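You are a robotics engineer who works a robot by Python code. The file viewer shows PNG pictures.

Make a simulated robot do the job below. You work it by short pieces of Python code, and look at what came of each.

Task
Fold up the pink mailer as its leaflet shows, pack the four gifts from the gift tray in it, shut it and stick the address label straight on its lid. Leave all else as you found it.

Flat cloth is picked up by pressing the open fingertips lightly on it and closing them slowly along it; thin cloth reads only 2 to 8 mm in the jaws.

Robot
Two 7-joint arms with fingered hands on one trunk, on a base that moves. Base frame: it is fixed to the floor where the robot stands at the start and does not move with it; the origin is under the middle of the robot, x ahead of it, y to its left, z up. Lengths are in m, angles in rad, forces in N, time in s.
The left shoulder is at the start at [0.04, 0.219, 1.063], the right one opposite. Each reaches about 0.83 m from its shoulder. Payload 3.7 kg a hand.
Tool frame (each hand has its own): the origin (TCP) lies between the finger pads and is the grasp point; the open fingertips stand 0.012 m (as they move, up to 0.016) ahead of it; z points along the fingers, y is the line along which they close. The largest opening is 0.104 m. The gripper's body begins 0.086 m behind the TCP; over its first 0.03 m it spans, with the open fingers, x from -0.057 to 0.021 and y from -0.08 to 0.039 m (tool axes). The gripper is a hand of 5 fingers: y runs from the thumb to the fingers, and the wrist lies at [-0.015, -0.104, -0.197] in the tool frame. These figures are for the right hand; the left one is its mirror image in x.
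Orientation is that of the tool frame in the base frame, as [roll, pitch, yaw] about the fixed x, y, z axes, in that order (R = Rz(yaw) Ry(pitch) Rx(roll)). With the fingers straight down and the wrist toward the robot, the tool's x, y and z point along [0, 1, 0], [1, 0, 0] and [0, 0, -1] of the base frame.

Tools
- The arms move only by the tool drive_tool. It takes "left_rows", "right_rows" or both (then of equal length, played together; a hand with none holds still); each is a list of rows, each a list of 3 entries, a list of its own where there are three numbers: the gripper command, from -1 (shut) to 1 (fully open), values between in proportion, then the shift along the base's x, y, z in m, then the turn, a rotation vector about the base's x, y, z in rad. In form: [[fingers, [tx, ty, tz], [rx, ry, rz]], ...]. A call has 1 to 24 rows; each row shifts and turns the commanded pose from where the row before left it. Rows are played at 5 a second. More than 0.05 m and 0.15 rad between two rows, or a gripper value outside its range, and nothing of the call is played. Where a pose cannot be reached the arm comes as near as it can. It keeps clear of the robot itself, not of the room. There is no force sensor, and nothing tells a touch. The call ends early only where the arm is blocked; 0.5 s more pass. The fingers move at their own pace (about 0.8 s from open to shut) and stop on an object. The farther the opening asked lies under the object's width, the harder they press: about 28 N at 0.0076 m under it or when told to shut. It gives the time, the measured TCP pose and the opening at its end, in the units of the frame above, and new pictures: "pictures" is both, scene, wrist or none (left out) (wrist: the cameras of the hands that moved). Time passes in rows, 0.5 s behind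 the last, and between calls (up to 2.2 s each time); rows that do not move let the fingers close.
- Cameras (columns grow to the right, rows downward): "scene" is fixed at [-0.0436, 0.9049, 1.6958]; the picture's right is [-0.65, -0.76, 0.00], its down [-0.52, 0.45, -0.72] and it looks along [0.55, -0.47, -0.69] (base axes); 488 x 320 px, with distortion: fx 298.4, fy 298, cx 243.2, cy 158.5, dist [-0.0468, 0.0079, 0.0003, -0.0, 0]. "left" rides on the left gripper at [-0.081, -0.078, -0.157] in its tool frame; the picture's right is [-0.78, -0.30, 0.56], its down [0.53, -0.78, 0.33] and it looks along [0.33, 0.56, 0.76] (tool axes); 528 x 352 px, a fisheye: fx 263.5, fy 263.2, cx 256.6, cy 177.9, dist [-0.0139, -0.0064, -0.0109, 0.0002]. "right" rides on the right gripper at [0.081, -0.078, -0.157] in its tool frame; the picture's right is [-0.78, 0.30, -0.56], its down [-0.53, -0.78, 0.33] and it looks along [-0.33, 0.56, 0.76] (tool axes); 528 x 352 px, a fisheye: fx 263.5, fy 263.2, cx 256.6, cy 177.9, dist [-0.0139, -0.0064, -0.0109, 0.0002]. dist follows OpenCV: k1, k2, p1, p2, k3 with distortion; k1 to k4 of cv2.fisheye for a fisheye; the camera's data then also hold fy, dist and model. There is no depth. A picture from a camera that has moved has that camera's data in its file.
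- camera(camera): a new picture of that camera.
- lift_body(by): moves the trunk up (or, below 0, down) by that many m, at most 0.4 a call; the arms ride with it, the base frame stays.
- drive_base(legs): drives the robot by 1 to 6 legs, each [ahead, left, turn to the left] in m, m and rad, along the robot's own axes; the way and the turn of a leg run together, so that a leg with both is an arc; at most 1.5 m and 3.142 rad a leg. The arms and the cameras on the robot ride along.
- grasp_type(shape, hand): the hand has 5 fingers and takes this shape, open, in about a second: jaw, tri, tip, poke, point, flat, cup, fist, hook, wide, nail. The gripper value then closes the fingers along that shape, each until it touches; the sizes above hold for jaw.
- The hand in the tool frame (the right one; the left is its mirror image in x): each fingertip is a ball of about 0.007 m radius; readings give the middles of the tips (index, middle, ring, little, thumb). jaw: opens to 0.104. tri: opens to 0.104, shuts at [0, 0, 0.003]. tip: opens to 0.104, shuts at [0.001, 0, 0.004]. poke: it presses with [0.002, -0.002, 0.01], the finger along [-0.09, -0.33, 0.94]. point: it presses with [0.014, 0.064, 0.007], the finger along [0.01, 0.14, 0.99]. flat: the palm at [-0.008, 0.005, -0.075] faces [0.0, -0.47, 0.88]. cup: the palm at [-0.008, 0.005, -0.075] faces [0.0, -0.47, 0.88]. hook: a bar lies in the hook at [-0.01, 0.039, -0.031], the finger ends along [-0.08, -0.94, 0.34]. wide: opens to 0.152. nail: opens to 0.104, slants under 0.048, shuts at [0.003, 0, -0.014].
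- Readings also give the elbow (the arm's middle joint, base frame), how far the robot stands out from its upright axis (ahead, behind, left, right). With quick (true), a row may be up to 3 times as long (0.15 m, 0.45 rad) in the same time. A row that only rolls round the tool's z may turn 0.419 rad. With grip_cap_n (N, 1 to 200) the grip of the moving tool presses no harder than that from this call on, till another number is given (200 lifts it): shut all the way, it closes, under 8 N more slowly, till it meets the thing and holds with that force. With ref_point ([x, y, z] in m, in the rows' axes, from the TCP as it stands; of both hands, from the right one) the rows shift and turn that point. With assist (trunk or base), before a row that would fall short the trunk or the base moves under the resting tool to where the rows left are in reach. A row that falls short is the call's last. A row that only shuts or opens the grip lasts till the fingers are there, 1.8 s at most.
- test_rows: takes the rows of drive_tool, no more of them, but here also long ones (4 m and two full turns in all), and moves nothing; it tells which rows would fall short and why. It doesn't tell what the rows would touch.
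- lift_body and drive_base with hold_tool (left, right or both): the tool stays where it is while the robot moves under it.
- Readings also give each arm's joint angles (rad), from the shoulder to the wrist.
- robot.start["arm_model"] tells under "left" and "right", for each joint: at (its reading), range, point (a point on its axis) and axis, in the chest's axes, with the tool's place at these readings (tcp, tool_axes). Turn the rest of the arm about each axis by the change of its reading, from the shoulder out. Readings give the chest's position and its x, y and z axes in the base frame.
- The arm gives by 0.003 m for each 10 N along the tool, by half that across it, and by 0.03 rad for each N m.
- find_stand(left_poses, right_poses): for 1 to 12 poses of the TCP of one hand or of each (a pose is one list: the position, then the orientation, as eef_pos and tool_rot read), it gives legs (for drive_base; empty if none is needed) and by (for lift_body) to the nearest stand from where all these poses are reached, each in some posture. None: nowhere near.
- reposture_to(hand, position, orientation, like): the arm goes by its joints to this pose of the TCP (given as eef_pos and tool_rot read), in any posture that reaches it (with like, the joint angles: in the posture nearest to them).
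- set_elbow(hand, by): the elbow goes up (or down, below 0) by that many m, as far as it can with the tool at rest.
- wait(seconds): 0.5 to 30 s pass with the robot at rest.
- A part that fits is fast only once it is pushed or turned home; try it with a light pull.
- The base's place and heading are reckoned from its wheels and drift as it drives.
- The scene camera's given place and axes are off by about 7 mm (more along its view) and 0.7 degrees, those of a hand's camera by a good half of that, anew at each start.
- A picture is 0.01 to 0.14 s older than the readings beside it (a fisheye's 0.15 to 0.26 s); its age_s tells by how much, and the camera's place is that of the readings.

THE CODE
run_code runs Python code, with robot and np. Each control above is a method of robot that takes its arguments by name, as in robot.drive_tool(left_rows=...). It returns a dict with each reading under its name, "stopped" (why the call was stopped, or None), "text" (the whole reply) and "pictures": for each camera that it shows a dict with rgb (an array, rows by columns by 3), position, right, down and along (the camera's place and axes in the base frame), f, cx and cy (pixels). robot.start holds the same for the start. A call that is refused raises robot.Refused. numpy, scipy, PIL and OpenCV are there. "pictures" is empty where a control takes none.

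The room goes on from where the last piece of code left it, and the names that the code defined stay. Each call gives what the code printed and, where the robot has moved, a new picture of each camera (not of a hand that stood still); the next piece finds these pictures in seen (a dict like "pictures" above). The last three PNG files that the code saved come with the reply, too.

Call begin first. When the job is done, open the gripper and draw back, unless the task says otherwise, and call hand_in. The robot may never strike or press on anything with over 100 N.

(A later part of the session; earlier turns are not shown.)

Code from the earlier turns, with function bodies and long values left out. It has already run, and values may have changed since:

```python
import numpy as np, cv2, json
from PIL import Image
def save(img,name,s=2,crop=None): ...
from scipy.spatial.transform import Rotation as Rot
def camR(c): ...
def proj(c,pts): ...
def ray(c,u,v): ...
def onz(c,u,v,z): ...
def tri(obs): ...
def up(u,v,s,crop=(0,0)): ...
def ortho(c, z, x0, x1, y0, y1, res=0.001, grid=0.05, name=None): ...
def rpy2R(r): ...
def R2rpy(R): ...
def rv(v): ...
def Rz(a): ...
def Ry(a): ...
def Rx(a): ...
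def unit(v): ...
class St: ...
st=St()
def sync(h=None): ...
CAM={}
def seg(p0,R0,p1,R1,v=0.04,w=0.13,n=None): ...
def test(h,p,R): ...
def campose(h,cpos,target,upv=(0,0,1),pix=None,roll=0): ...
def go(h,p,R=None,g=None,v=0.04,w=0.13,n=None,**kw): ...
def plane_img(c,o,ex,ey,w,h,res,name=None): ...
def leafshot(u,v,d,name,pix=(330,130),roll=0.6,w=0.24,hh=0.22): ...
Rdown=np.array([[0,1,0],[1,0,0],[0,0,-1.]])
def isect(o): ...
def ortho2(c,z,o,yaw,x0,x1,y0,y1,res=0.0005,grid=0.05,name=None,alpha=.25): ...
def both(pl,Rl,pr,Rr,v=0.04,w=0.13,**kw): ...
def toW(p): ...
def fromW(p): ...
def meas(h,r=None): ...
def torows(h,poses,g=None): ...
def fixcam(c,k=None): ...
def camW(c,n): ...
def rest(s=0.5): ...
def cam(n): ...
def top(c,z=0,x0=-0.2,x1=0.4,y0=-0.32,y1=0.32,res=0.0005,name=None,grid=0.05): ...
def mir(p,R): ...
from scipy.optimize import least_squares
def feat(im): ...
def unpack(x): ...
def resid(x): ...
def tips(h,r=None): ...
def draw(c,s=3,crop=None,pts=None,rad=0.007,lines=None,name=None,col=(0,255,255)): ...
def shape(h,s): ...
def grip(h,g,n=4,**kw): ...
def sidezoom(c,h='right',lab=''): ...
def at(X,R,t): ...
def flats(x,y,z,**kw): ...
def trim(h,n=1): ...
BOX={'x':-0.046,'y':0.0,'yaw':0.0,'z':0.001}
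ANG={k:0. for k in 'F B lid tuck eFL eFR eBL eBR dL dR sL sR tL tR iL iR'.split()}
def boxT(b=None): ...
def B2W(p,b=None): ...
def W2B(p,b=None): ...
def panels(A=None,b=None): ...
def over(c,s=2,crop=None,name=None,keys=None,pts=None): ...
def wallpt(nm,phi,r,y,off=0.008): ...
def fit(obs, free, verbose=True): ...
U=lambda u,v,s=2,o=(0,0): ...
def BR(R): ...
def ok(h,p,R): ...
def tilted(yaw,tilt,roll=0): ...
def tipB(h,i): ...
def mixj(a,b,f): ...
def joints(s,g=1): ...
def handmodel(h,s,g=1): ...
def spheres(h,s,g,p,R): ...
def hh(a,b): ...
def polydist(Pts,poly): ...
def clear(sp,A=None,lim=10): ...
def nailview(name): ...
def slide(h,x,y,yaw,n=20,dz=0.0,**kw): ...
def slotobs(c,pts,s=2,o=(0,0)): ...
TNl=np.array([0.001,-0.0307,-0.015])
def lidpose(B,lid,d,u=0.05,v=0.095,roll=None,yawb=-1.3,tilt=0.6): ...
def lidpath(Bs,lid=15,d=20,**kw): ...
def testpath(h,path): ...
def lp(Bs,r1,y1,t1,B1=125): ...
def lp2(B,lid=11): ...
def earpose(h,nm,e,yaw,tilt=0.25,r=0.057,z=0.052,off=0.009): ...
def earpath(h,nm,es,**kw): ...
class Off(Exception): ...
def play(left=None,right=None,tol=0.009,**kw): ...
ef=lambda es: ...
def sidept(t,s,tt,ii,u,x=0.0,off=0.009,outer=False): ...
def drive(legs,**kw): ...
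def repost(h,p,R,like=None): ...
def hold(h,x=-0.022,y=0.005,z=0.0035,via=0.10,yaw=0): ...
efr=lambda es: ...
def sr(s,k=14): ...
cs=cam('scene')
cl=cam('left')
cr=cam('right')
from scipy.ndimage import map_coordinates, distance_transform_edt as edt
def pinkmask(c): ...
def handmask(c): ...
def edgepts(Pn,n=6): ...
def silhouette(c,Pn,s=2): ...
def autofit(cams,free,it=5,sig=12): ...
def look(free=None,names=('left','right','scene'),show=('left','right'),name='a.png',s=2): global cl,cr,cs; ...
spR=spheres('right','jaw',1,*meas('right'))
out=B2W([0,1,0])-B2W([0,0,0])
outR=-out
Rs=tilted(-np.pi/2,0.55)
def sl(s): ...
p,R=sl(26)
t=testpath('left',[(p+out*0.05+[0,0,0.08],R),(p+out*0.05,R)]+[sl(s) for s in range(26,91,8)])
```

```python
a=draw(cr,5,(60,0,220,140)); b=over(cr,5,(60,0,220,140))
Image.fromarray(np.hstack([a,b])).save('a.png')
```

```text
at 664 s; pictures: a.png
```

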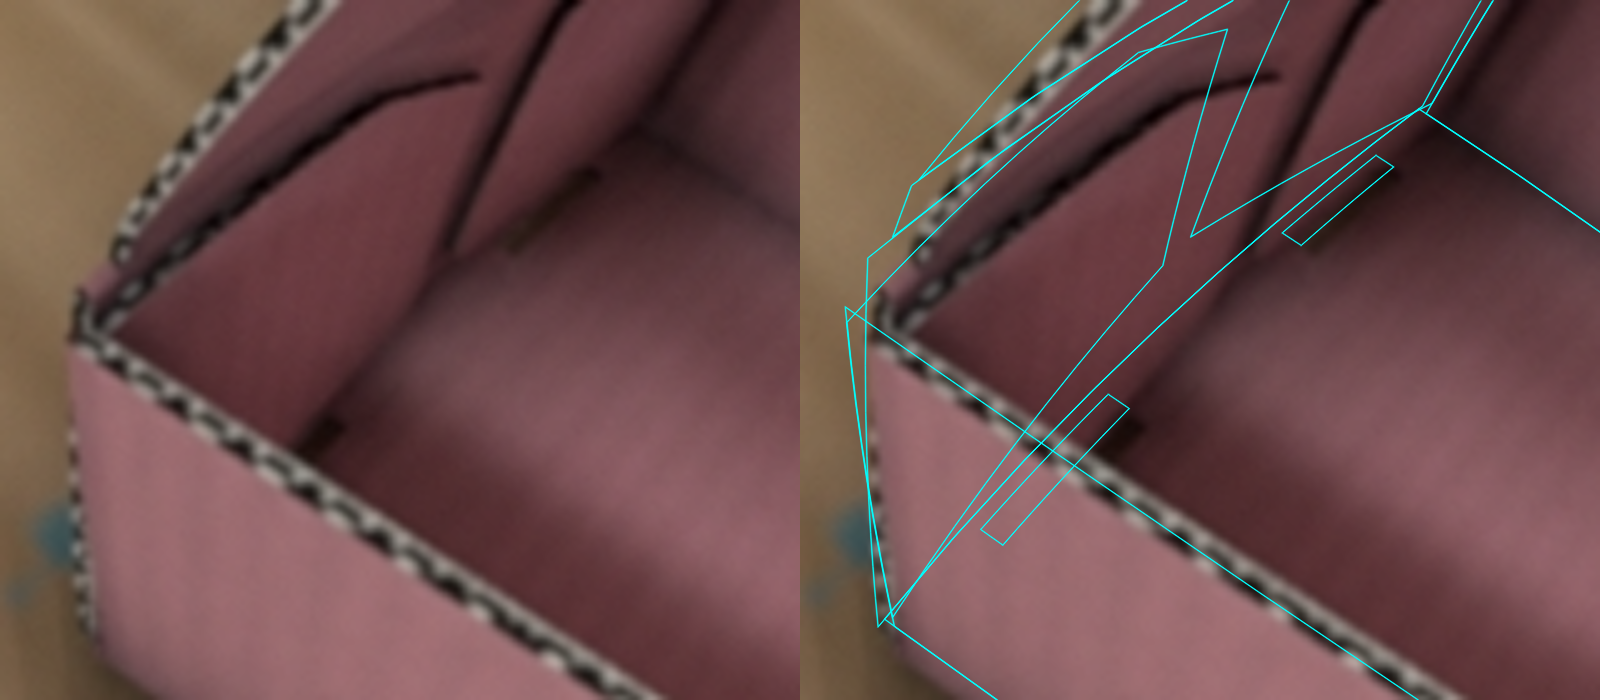

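```python
play(left=[(at(sidept(1,s,14*(s-45)/45,12.6*(s-45)/45,0.052,-0.015),Rs,TNl),Rs) for s in np.arange(87,47,-3)],quiet=True)
go('left',st.cmd['left'][0]+out*0.085+[0,0,0.0],v=0.015,quiet=True)
ANG.update(sL=57,tL=2,iL=2,eFL=89,eBL=89,F=86)
shape('left','jaw'); grip('left',-0.1,5); rest()
print(st.last['left_fingertips'])
def rollpose(h,s,th,u=0.042,x=-0.012,D=None,tau=None,off=0.0085,ty=-0.0095):
    t=1 if h=='left' else -1
    Xf=W2B(sidept(t,s,th,th,u,x,off)); yp=0.1175-t*Xf[1]
    if tau is None:
        tau=np.radians(np.interp(th+(s-90),[-40,0,14,30,45,55,65,75,90],[42,34,31,27,22.5,16,8,1,-3]))
    if D is None: D=0.062 if th<=45 else min(0.0628,(yp-ty)/np.cos(tau))
    R=tilted(-t*np.pi/2,tau); g=(D-0.015)/0.052-1
    return at(B2W(Xf),R,[0,D/2,0.0035]),R,g
for s,th in [(50,2),(60,4),(75,10),(90,14),(90,30),(90,45),(90,55),(90,65),(90,75),(90,83),(90,90)]:
    p,R,g=rollpose('left',s,th); sp=spheres('left','jaw',g,p,R)
    print(s,th,round(g,2),clear(sp,dict(ANG,sL=max(s,57),tL=th,iL=th),lim=6),hh(sp,spR)[0])
print(testpath('left',[rollpose('left',s,th)[:2] for s,th in [(50,2),(60,4),(75,10),(90,14),(90,30),(90,45),(90,55),(90,65),(90,75),(90,83),(90,90)]]))
look(['x','y','yaw','sL','tL'])
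```

```text
[[-0.0061, 0.0304, 0.0033], [0.0111, 0.0309, 0.0036], [0.0272, 0.0309, -0.0004], [0.0432, 0.0329, -0.0118], [0.0001, -0.0318, 0.0035]]
50 2 -0.1 {} 187.6
60 4 -0.1 {'iL': (-0.9, 'm2')} 168.3
75 10 -0.1 {'iL': (0.6, 'm3')} 138.1
90 14 -0.1 {'iL': (0.3, 'm3')} 106.6
90 30 -0.1 {'iL': (0.0, 'm3')} 82.9
90 45 -0.1 {'eFL': (3.3, 't3'), 'sL': (2.1, 't3'), 'tL': (5.2, 't3'), 'iL': (-0.2, 'm3')} 70.8
90 55 -0.11 {'eFL': (3.0, 't3'), 'sL': (2.2, 't3'), 'iL': (-0.2, 'm3')} 70.5
90 65 -0.22 {'eFL': (2.9, 't3'), 'sL': (2.1, 't3'), 'iL': (-0.2, 'm3')} 68.9
90 75 -0.4 {'eFL': (2.8, 't3'), 'sL': (2.0, 't3'), 'iL': (-0.2, 'm3')} 70.9
90 83 -0.59 {'eFL': (2.8, 't3'), 'sL': (2.0, 't3'), 'iL': (-0.1, 'm3')} 74.1
90 90 -0.78 {'eFL': (2.8, 't3'), 'sL': (2.0, 't3'), 'iL': (-0.0, 'm3')} 75.1
every row is in reach
{'x': -46.8, 'y': -17.9, 'yaw': 8.7, 'sL': 51.2, 'tL': 3.7} n [160, 52, 180] med 0.75
at 676 s; pictures: scene, left, a.png
```

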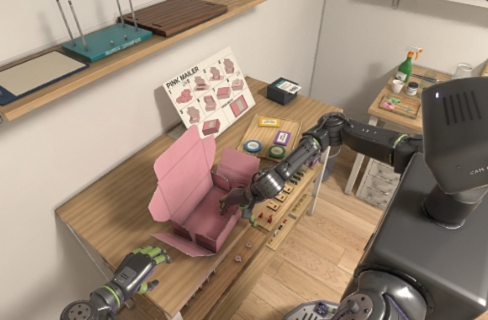

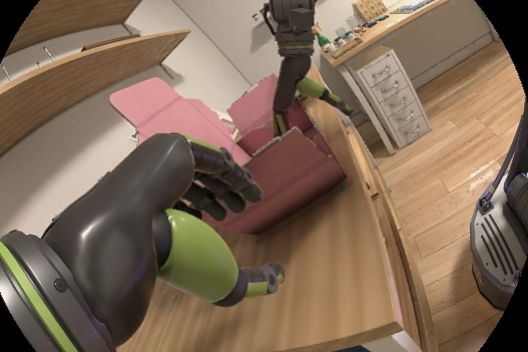

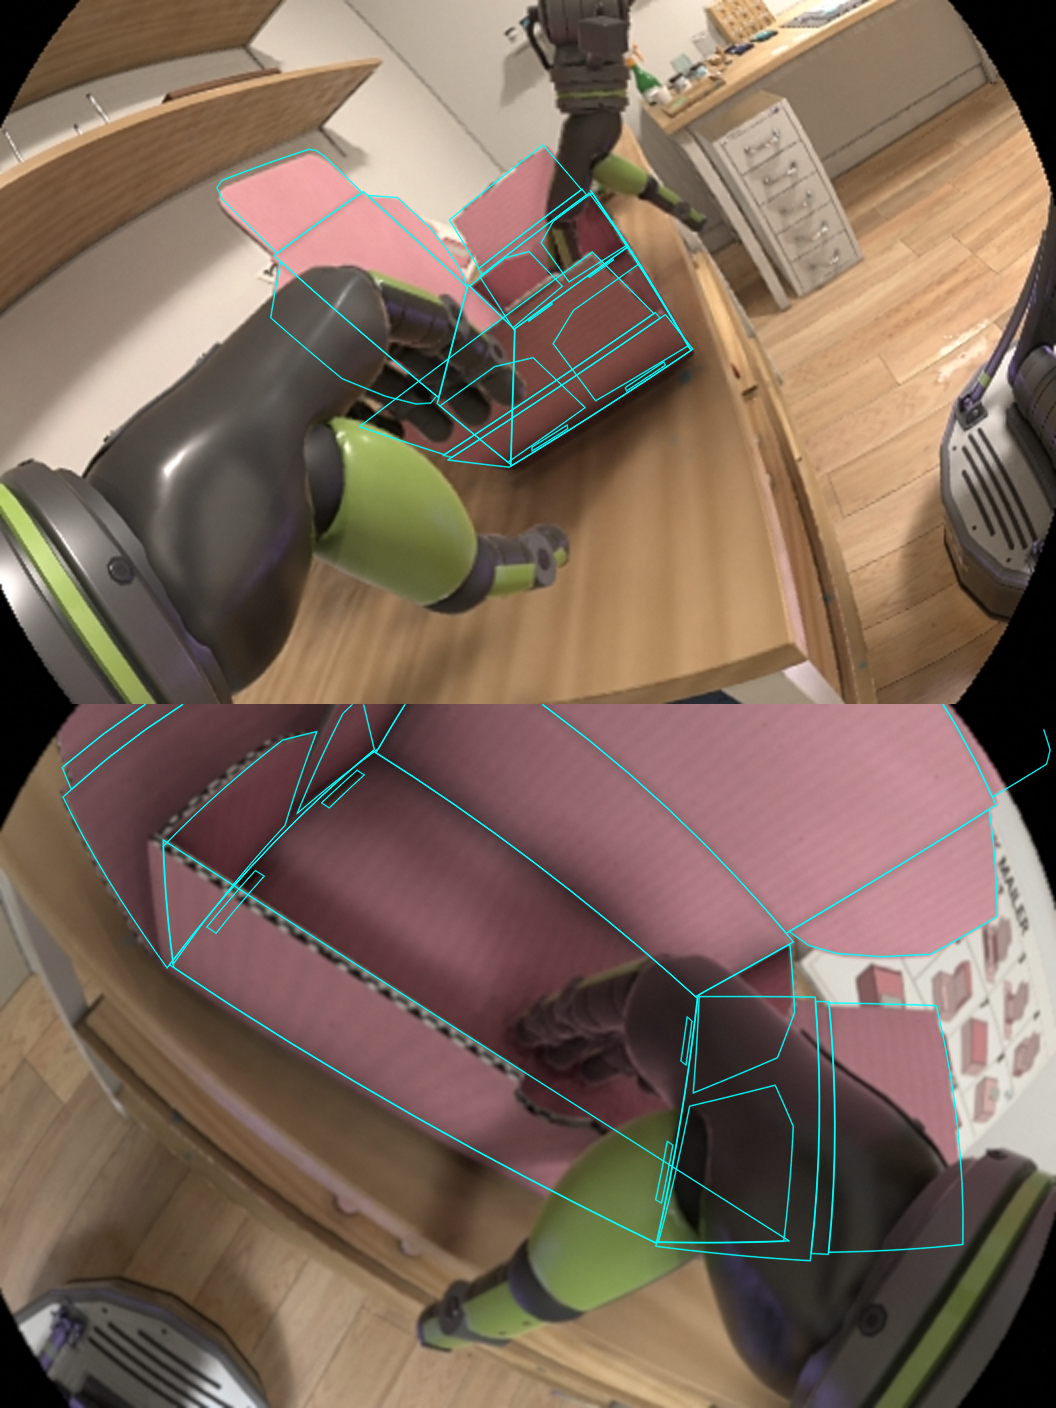

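```python
def bright(im,g=0.6): return (255*(im/255.)**g).astype(np.uint8)
a=bright(draw(cr,6,(60,0,220,150)),0.55)
Image.fromarray(a).save('a.png')
```

```text
at 676 s; pictures: a.png
```

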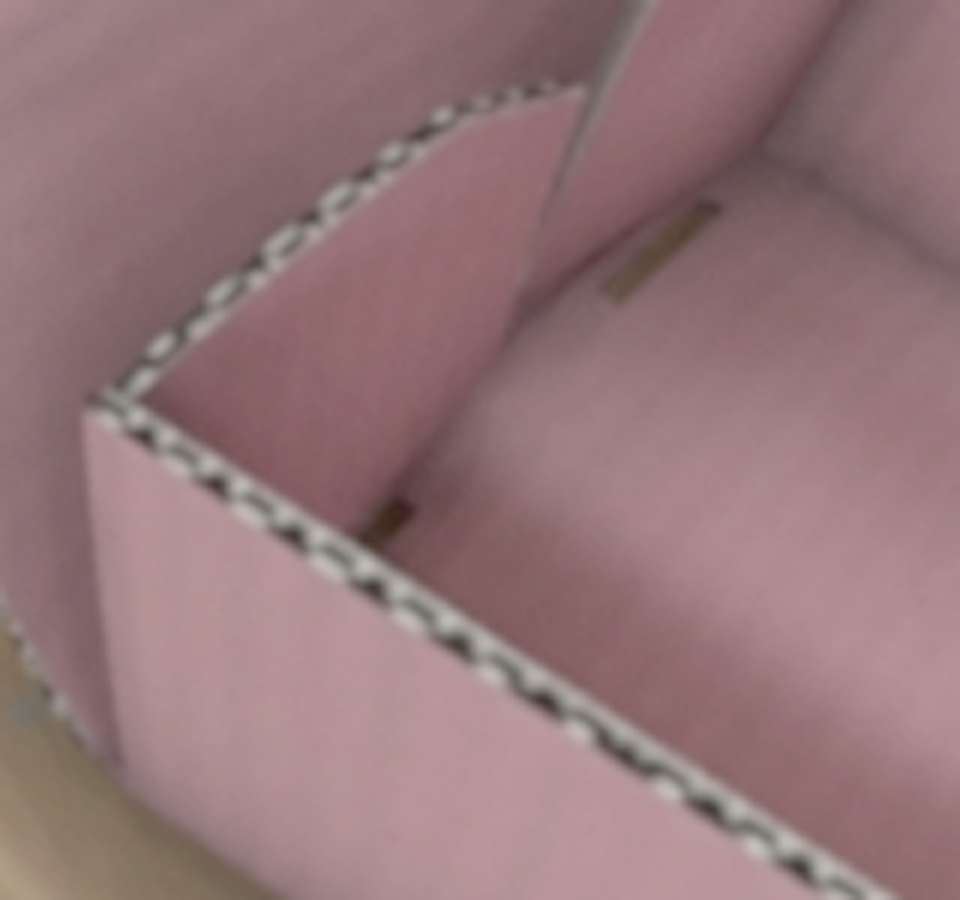

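```python
o=(60,0)
fit([(cr,U(722,211,6,o),None,(57,110.5,1)),(cr,U(618,306,6,o),None,(25,110.5,1)),(cr,U(416,510,6,o),None,(-25,110.5,1))],['x','y','yaw'])
BOX['yaw']=np.radians(8); fit([(cr,U(722,211,6,o),None,(57,110.5,1)),(cr,U(618,306,6,o),None,(25,110.5,1)),(cr,U(416,510,6,o),None,(-25,110.5,1))],['x','y'])
out=B2W([0,1,0])-B2W([0,0,0]); outR=-out
p,R,g=rollpose('left',44,1)
go('left',p+out*0.05+[0,0,0.0],R,v=0.015,quiet=True); print(trim('left')); go('left',p,R,v=0.01,quiet=True)
seq=[(s,np.interp(s,[50,60,75,90],[2,4,10,14])) for s in np.arange(47,90.1,3.07)]+[(90,th) for th in np.arange(17,44.1,3)]
play(left=[rollpose('left',s,th)[:2] for s,th in seq]); rest()
ANG.update(sL=90,tL=44,iL=44); look(); print(tipB('left',1),tipB('left',4))
```

```text
{'x': -49.4, 'y': -16.6, 'yaw': 8.2} res [ 0.4 -0.4 -0.2  0.1 -0.1  0.2]
{'x': -49.8, 'y': -16.6} res [ 0.5 -0.4 -0.2  0.1 -0.2  0.1]
[ 0.9  0.9 -1. ]
left at [-0.076   0.0816  0.0843] err [-0.434   0.9693  1.5115] rot err 0.002 open 0.0466
[ 0.2 70.4 91.1] [-11.2 128.6  67.2]
at 689 s; pictures: scene, left, a.png
```

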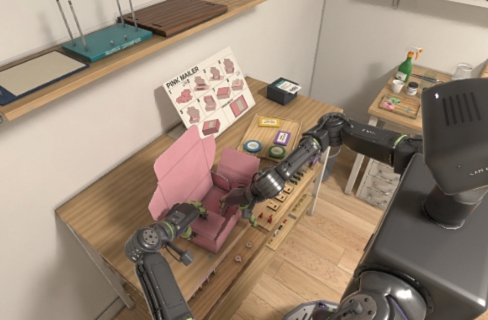

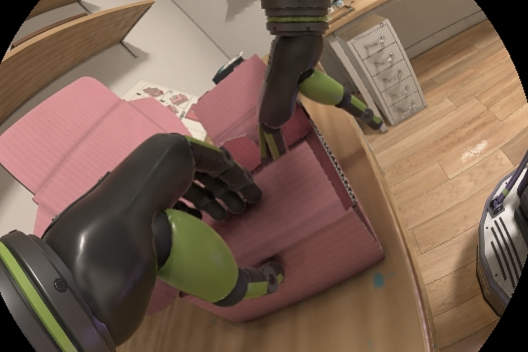

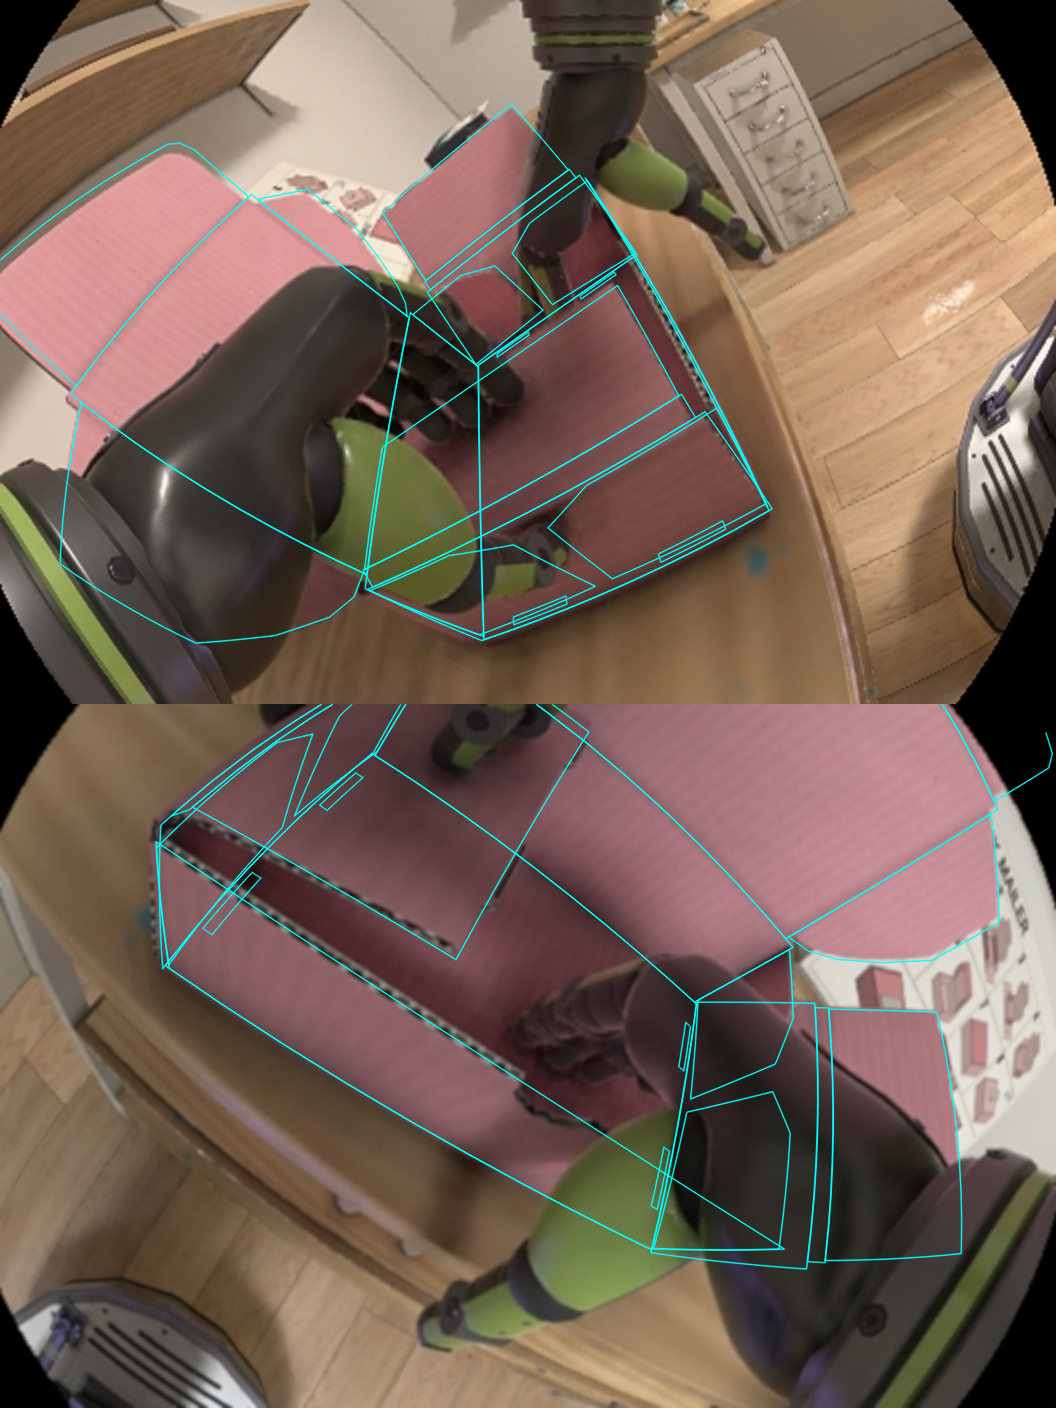

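```python
def rollseq(h,**kw):
    ths=np.arange(45,90.01,0.25); Ds=np.array([(rollpose(h,90,t,**kw)[2]+1)*0.052+0.015 for t in ths]); seq=[]
    for th in (47,50,53,56): seq.append((th,rollpose(h,90,th,D=0.0618,**kw)))
    for D in np.arange(0.0583,0.025,-0.0035):
        i=np.where(Ds<=D)[0]; th=ths[i[0]] if len(i) else 90
        q=rollpose(h,90,th,D=D,**kw); seq+=[(th,q),(th,q)]
    return seq
SQ=rollseq('left',ty=-0.009); print([(t,round(q[2],2)) for t,q in SQ[::2]])
dd=outR*0.001
play(left=[(q[0]+dd,q[1],q[2]) for t,q in SQ if t<=75],grip_cap_n=20); rest()
ANG.update(tL=74,iL=74,F=88); look(); print(tipB('left',1),tipB('left',4))
```

```text
[(47, -0.1), (53, -0.1), (np.float64(60.0), np.float64(-0.17)), (np.float64(65.25), np.float64(-0.23)), (np.float64(69.5), np.float64(-0.3)), (np.float64(73.0), np.float64(-0.37)), (np.float64(76.25), np.float64(-0.44)), (np.float64(79.25), np.float64(-0.5)), (np.float64(82.0), np.float64(-0.57)), (np.float64(84.75), np.float64(-0.64)), (np.float64(87.25), np.float64(-0.71)), (np.float64(89.5), np.float64(-0.77))]
left at [-0.077   0.0845  0.0546] err [-1.1277  1.8699  4.1852] rot err 0.004 open 0.0313
[-1.8 82.4 50.4] [-13.5 126.6  50.7]
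at 694 s; pictures: scene, left, a.png
```

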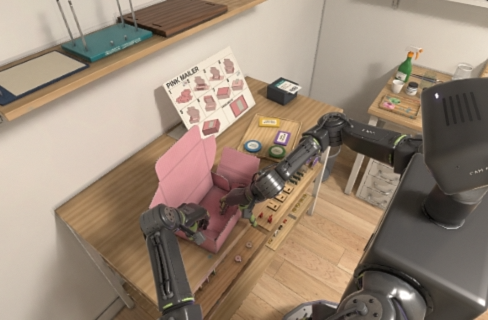

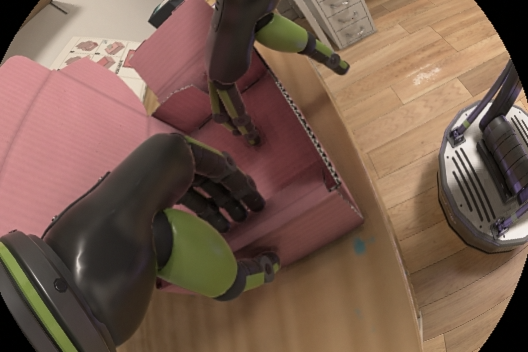

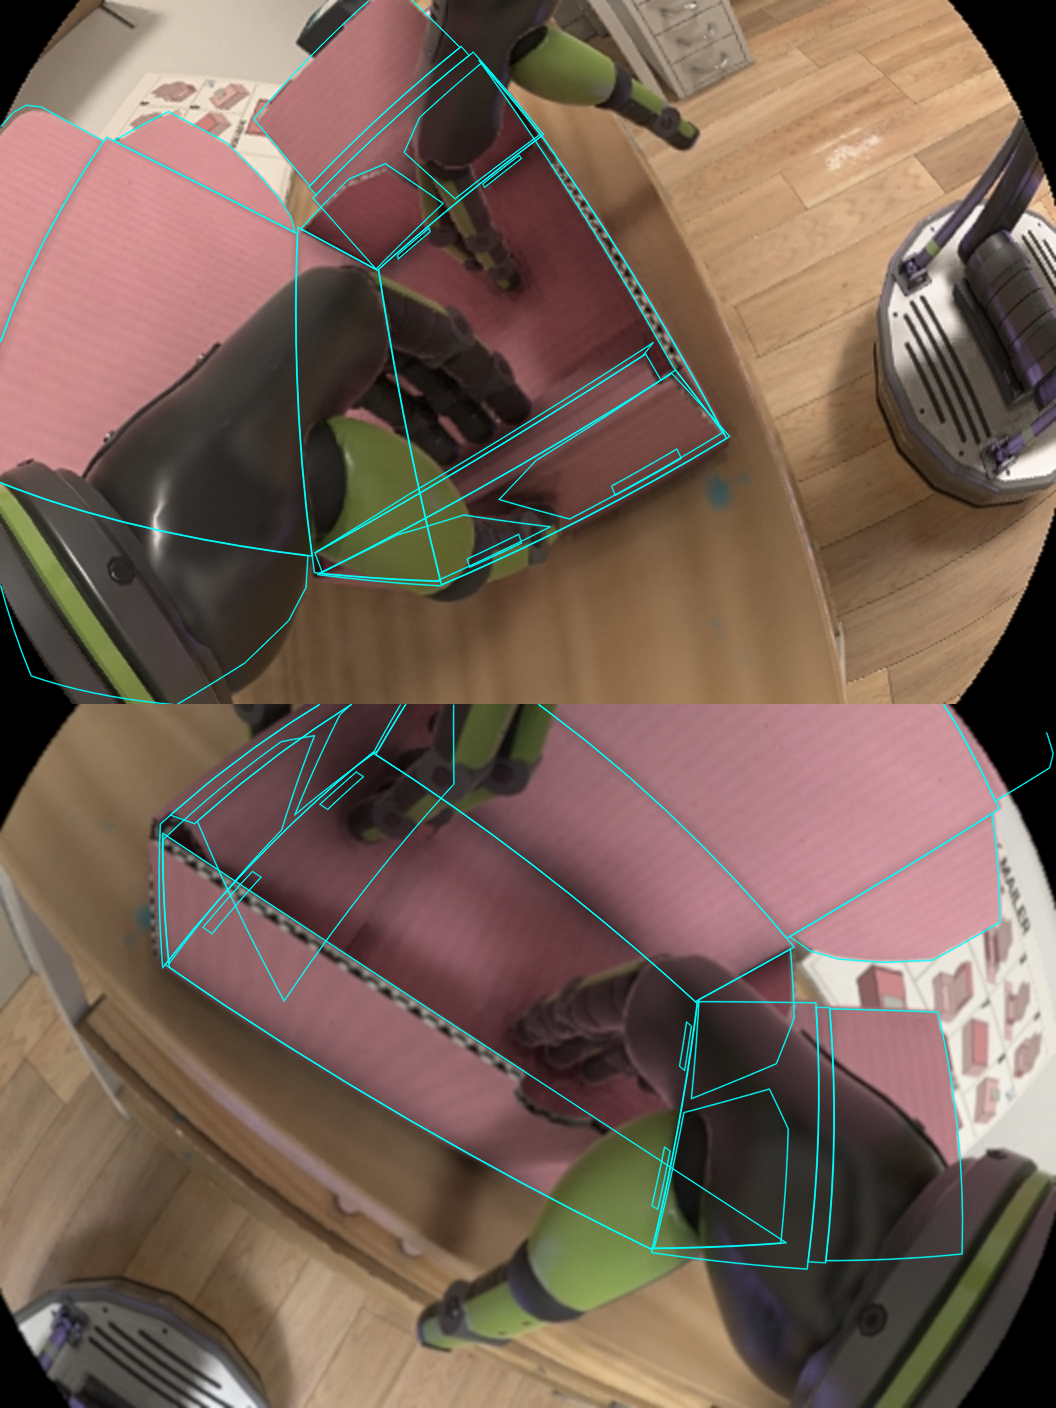

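```python
play(left=[(q[0]+dd,q[1],q[2]) for t,q in SQ if 75<t],tol=0.012); rest()
ANG.update(tL=90,iL=90); look(); print(tipB('left',1),tipB('left',4),st.last['left_opening'])
Image.fromarray(bright(draw(cr,5,(60,0,260,160)),0.6)).save('b.png')
```

```text
left at [-0.0782  0.0936  0.0427] err [-0.9027  0.9551  4.8053] rot err 0.007 open 0.0199
[-1.5 97.1 37.8] [-14.  125.8  40.3] 0.02
at 700 s; pictures: scene, left, a.png, b.png
```

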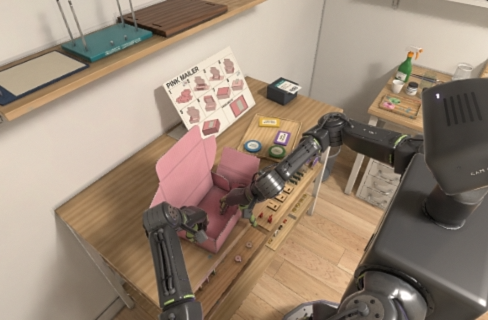

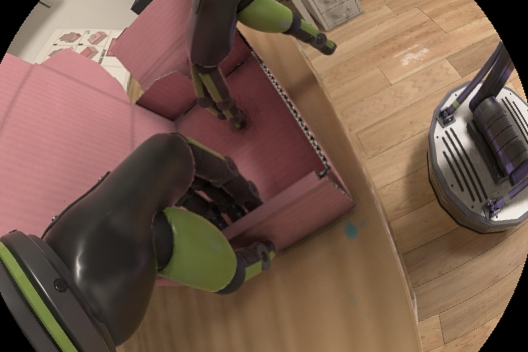

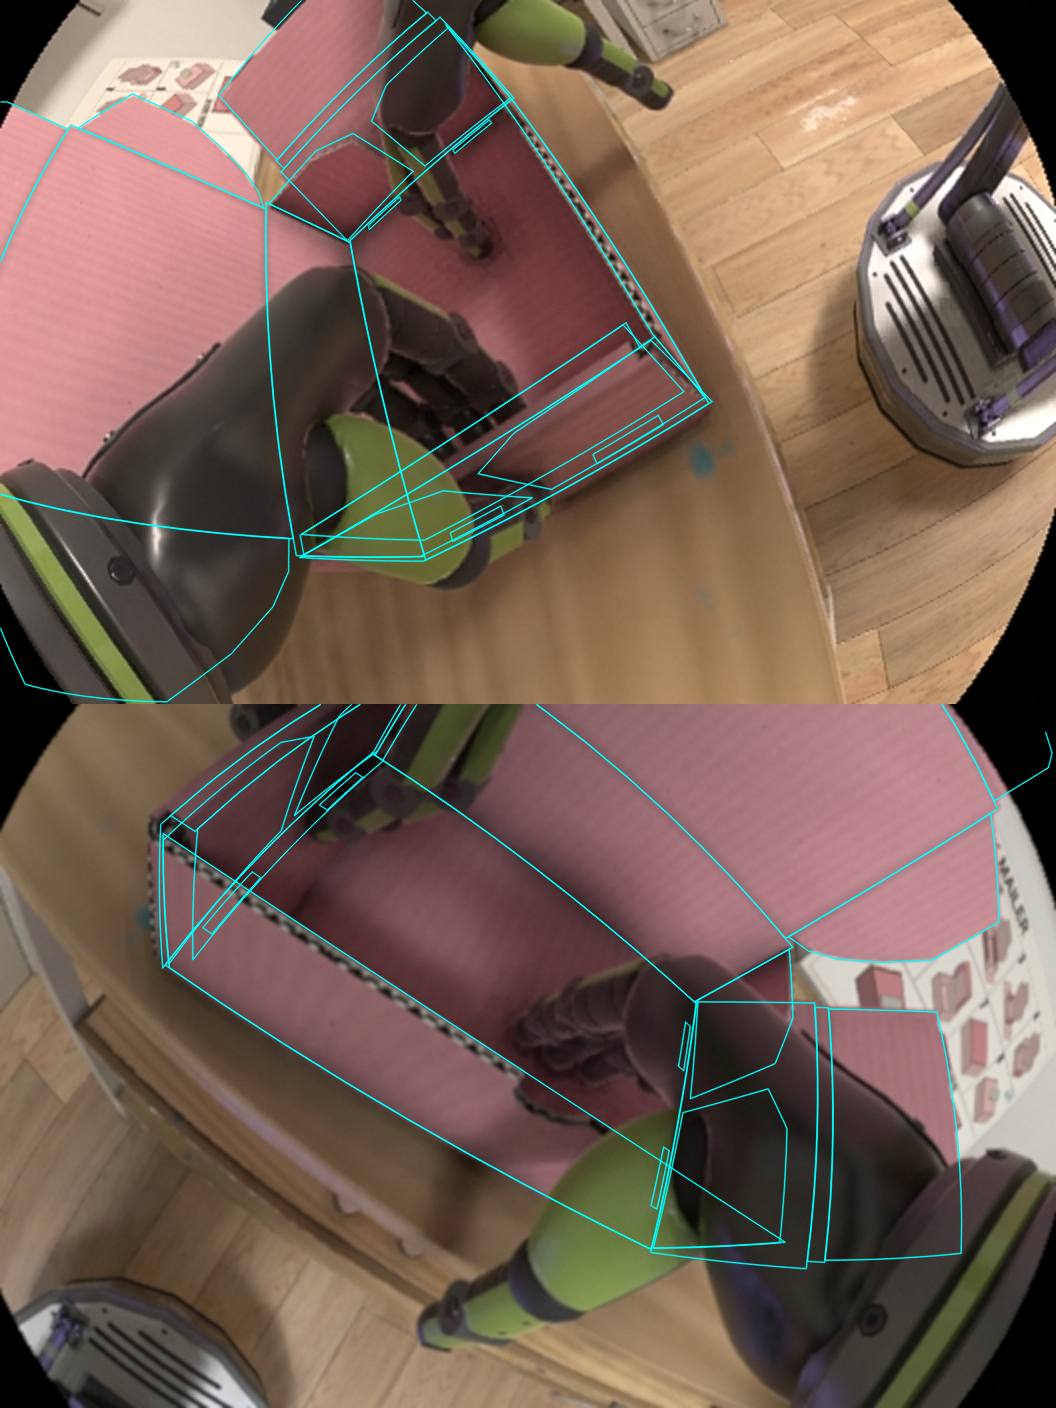

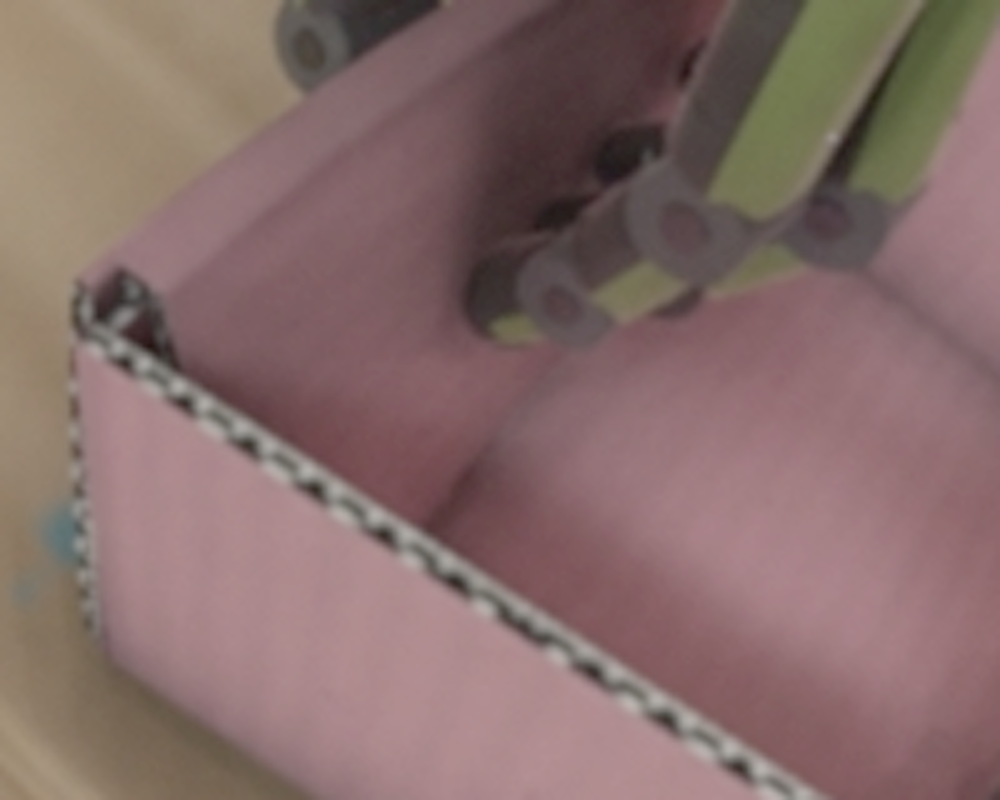

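```python
go('left',st.cmd['left'][0]+[0,0,0.005]+out*0.002,v=0.002)
grip('left',-1,6,grip_cap_n=22); rest()
look(show=('left',)); print(tipB('left',1),tipB('left',4),st.last['left_opening'],(meas('left')[0]-st.cmd['left'][0])*1000)
Image.fromarray(bright(draw(cr,5,(60,0,260,160)),0.6)).save('b.png')
```

```text
left at [-0.0767  0.0924  0.0433] err [ 0.852  -2.1875  0.4053] rot err 0.005 open 0.0193
[-0.8 97.2 39.1] [-12.5 125.1  40.4] 0.0171 [ 0.8221 -1.8727  0.5053]
at 705 s; pictures: scene, left, a.png, b.png
```

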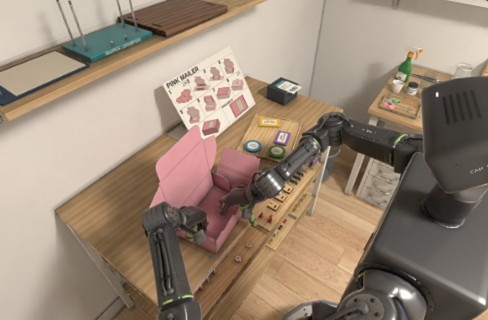

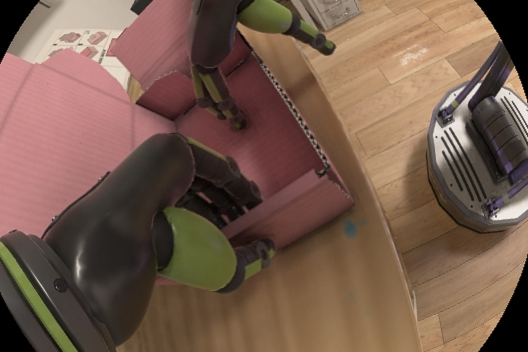

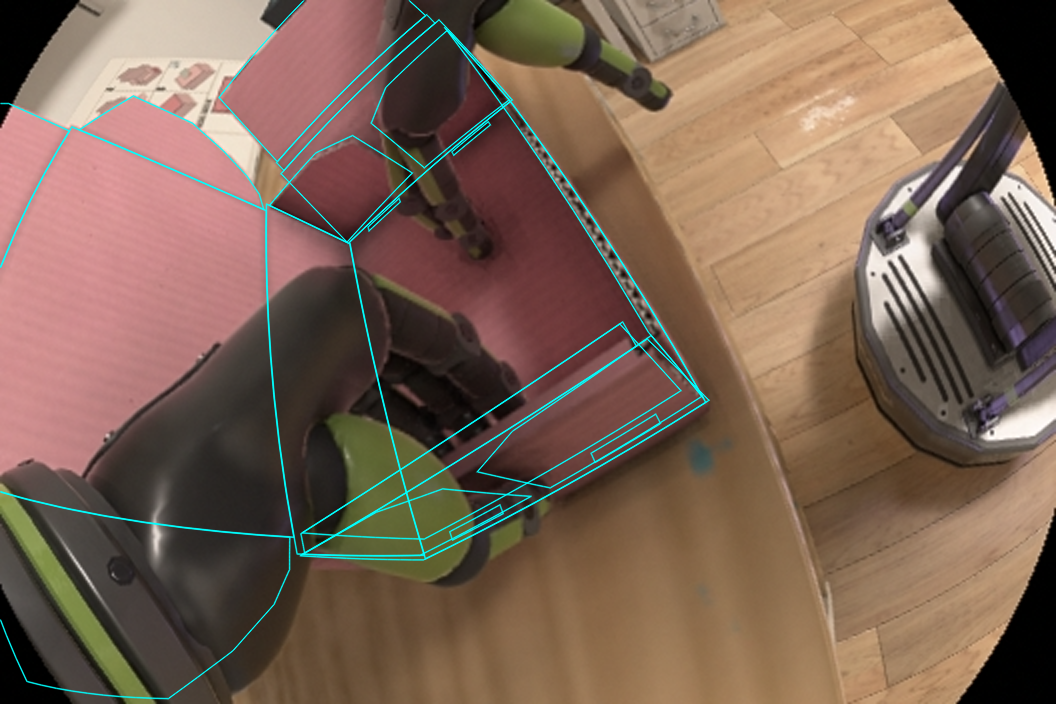

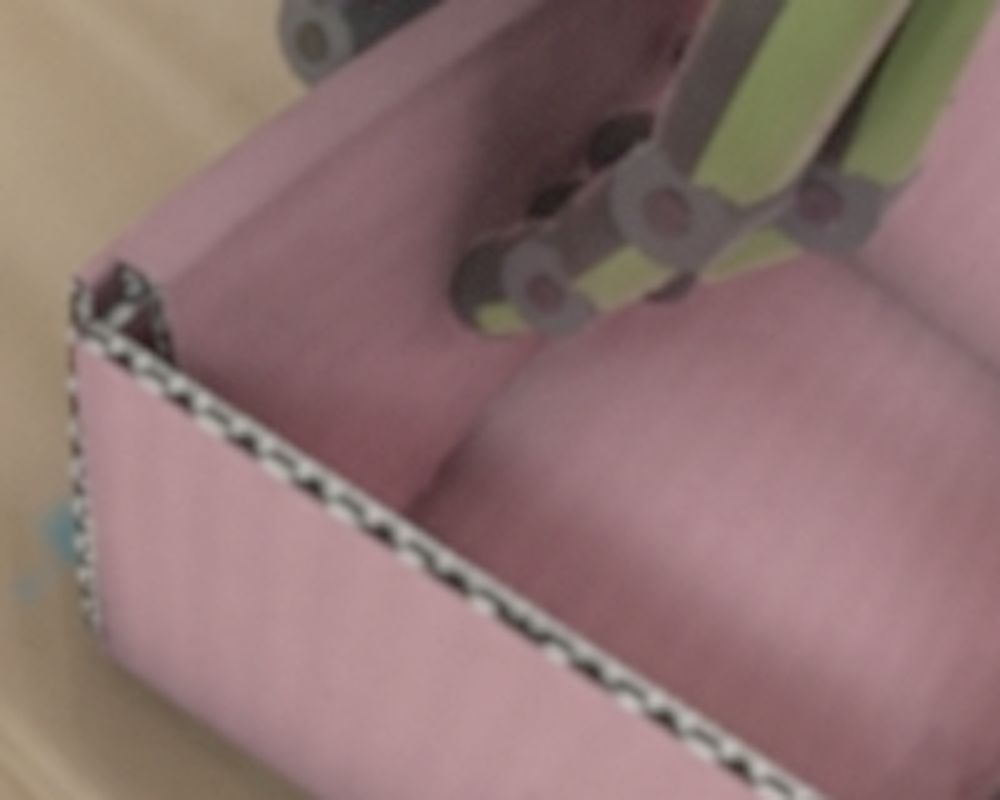

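```python
go('right',st.cmd['right'][0]+[0,0,0.11],v=0.012,quiet=True)
spL=spheres('left','jaw',-0.7,*meas('left'))
def viewsearch(h,cp,tg,shape_='jaw',g=1,other=None,pixs=None,rolls=None,n=5):
    res=[]
    for pix in (pixs or ([(130,130),(110,200),(200,80),(300,70)] if h=='right' else [(400,130),(420,200),(330,80),(230,70)])):
        for roll in (rolls if rolls is not None else np.arange(-2.4,2.5,0.3)):
            p,R=campose(h,np.array(cp),tg,pix=pix,roll=roll); sp=spheres(h,shape_,g,p,R)
            cl_=clear(sp,lim=60); m=min([v[0] for v in cl_.values()]+[60]); m=min(m,hh(sp,other)[0]) if other is not None else m
            dR=np.linalg.norm(Rot.from_matrix(R@st.cmd[h][1].T).as_rotvec())
            if m>15: res.append((dR,m,pix,round(roll,1),p,R))
    res.sort(key=lambda q:q[0]); out_=[]
    for q in res[:n]:
        o=ok(h,q[4],q[5]); print(round(q[0],2),q[1:4],q[4],o)
        if o: out_.append(q)
    return out_
V=viewsearch('right',B2W([-0.13,0.03,0.17]),B2W([-0.05,0.11,0.04]),other=spL)
```

```text
1.72 (31.0, (130, 130), np.float64(1.8)) [-0.217   0.0883  0.0047] True
1.93 (39.2, (110, 200), np.float64(2.1)) [-0.2061  0.0741 -0.0043] True
2.01 (44.3, (130, 130), np.float64(2.1)) [-0.2176  0.115   0.023 ] True
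2.22 (56.7, (110, 200), np.float64(2.4)) [-0.2117  0.1001  0.0108] True
2.31 (44.7, (130, 130), np.float64(2.4)) [-0.2094  0.1385  0.0436] True
at 711 s; pictures: scene, right, left
```

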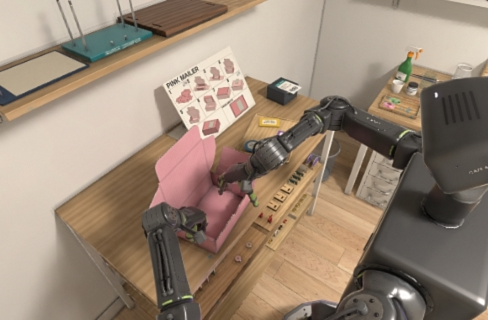

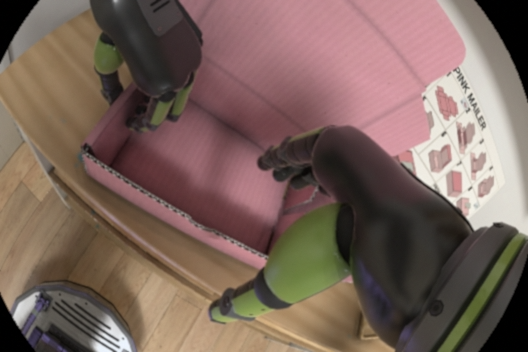

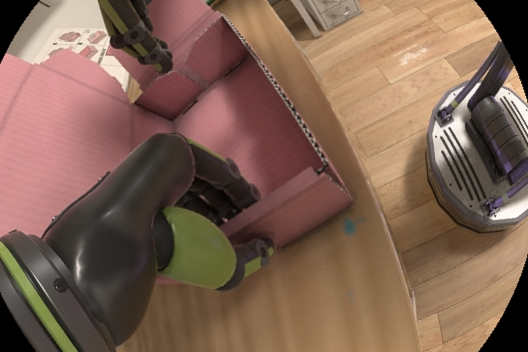

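```python
R=tilted(0,0.5); p=B2W([-0.19,0.085,0.185])-R@CAM['right'][0]
sp=spheres('right','jaw',1,p,R); print(clear(sp,lim=30),hh(sp,spL))
if ok('right',p,R):
    go('right',p+[0,0,0.03],R,v=0.02,quiet=True); go('right',p,R,v=0.015,quiet=True); rest()
    cr=cam('right'); u=proj(cr,B2W([-0.04,0.11,0.05])).astype(int); print(u)
    crp=(max(0,u[0]-90),max(0,u[1]-80),u[0]+90,u[1]+80)
    Image.fromarray(np.hstack([bright(draw(cr,5,crp),0.65),bright(over(cr,5,crp),0.65)])).save('a.png'); print(crp)
```

```text
{'F': (9.7, 't3')} (np.float64(45.4), 'i2', 'palm')
[103 178]
(np.int64(13), np.int64(98), np.int64(193), np.int64(258))
at 717 s; pictures: scene, right, left, a.png
```

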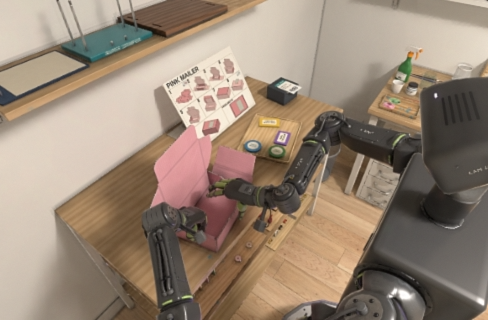

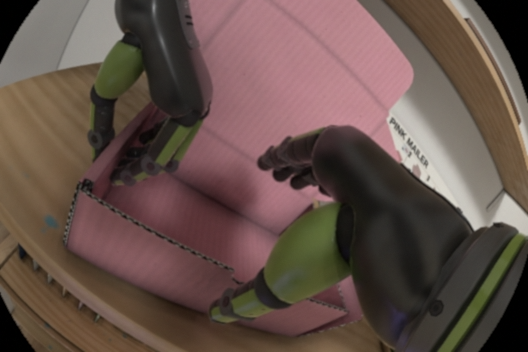

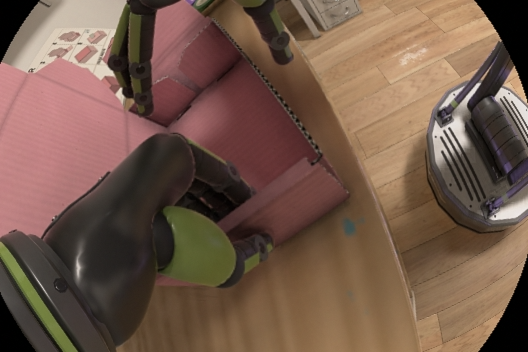

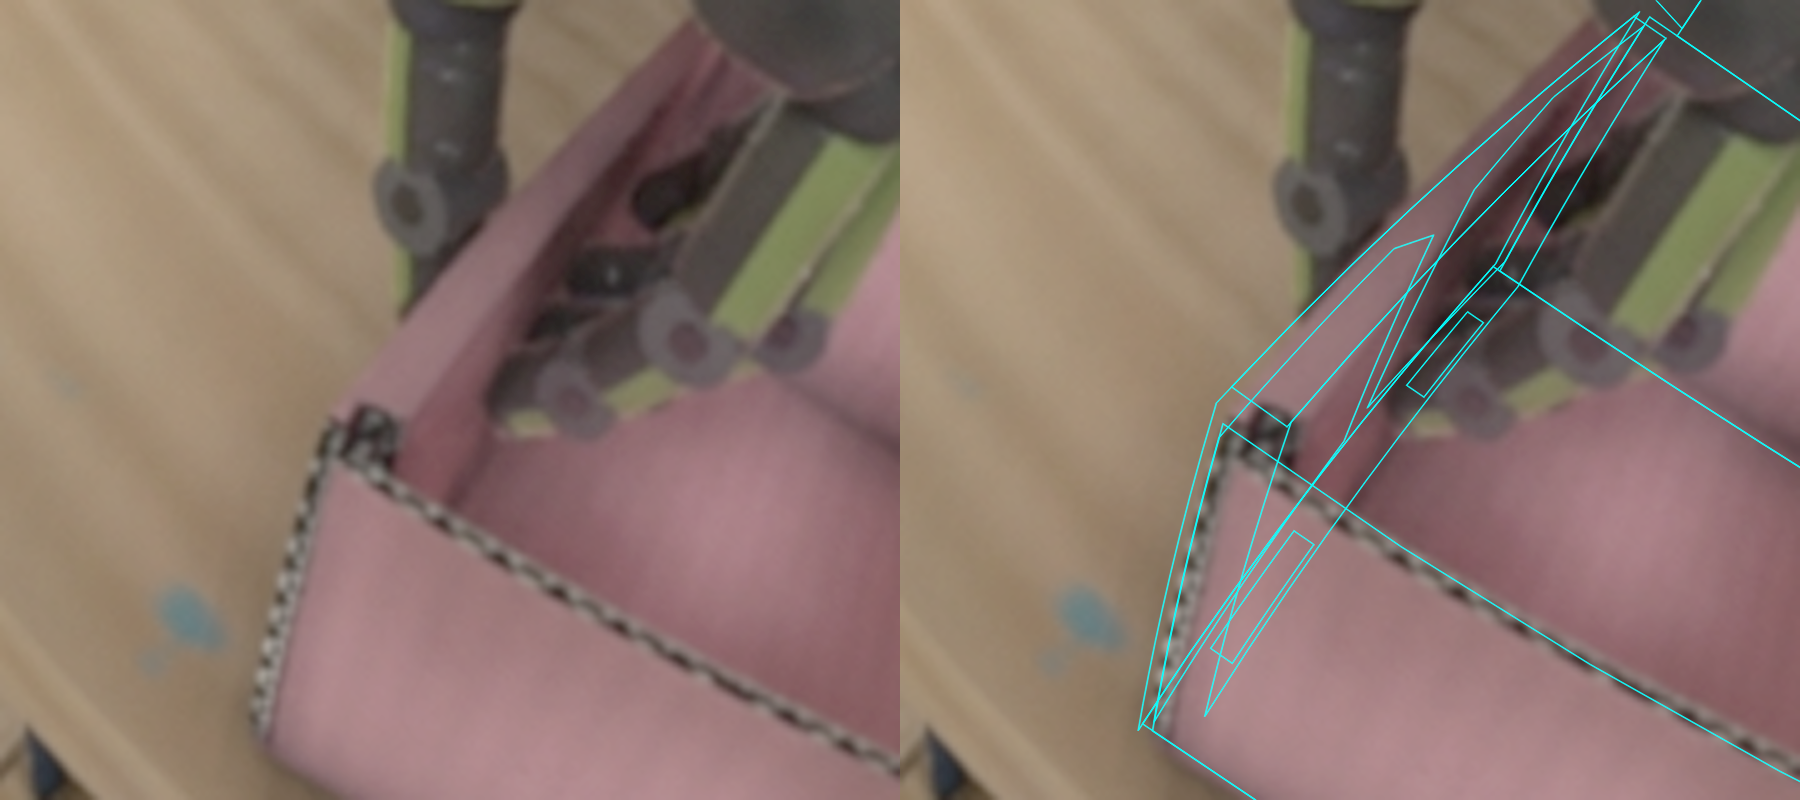

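```python
print(st.last['left_opening'],st.last['left_fingertips'],tipB('left',1),tipB('left',4),(meas('left')[0]-st.cmd['left'][0])*1000)
```

```text
0.0092 [[-0.0055, 0.011, 0.0029], [0.0109, 0.0105, 0.0029], [0.0263, 0.009, -0.0002], [0.0433, 0.0092, -0.0119], [-0.0011, -0.0096, 0.0017]] [ -1.5 104.6  38.7] [-13.4 124.6  40.9] [-0.4891  0.8933  0.2053]
at 717 s; pictures: none, as the robot has not moved
```

```python
grip('left',-0.5,5); rest(1); cr=cam('right'); a=bright(draw(cr,5,crp),0.65)
grip('left',0.0,5); go('left',st.cmd['left'][0]+[0,0,0.075],v=0.012,quiet=True); rest(2); cr=cam('right'); b=bright(draw(cr,5,crp),0.65)
Image.fromarray(np.hstack([a,b])).save('a.png')
```

```text
at 728 s; pictures: scene, left, a.png
```

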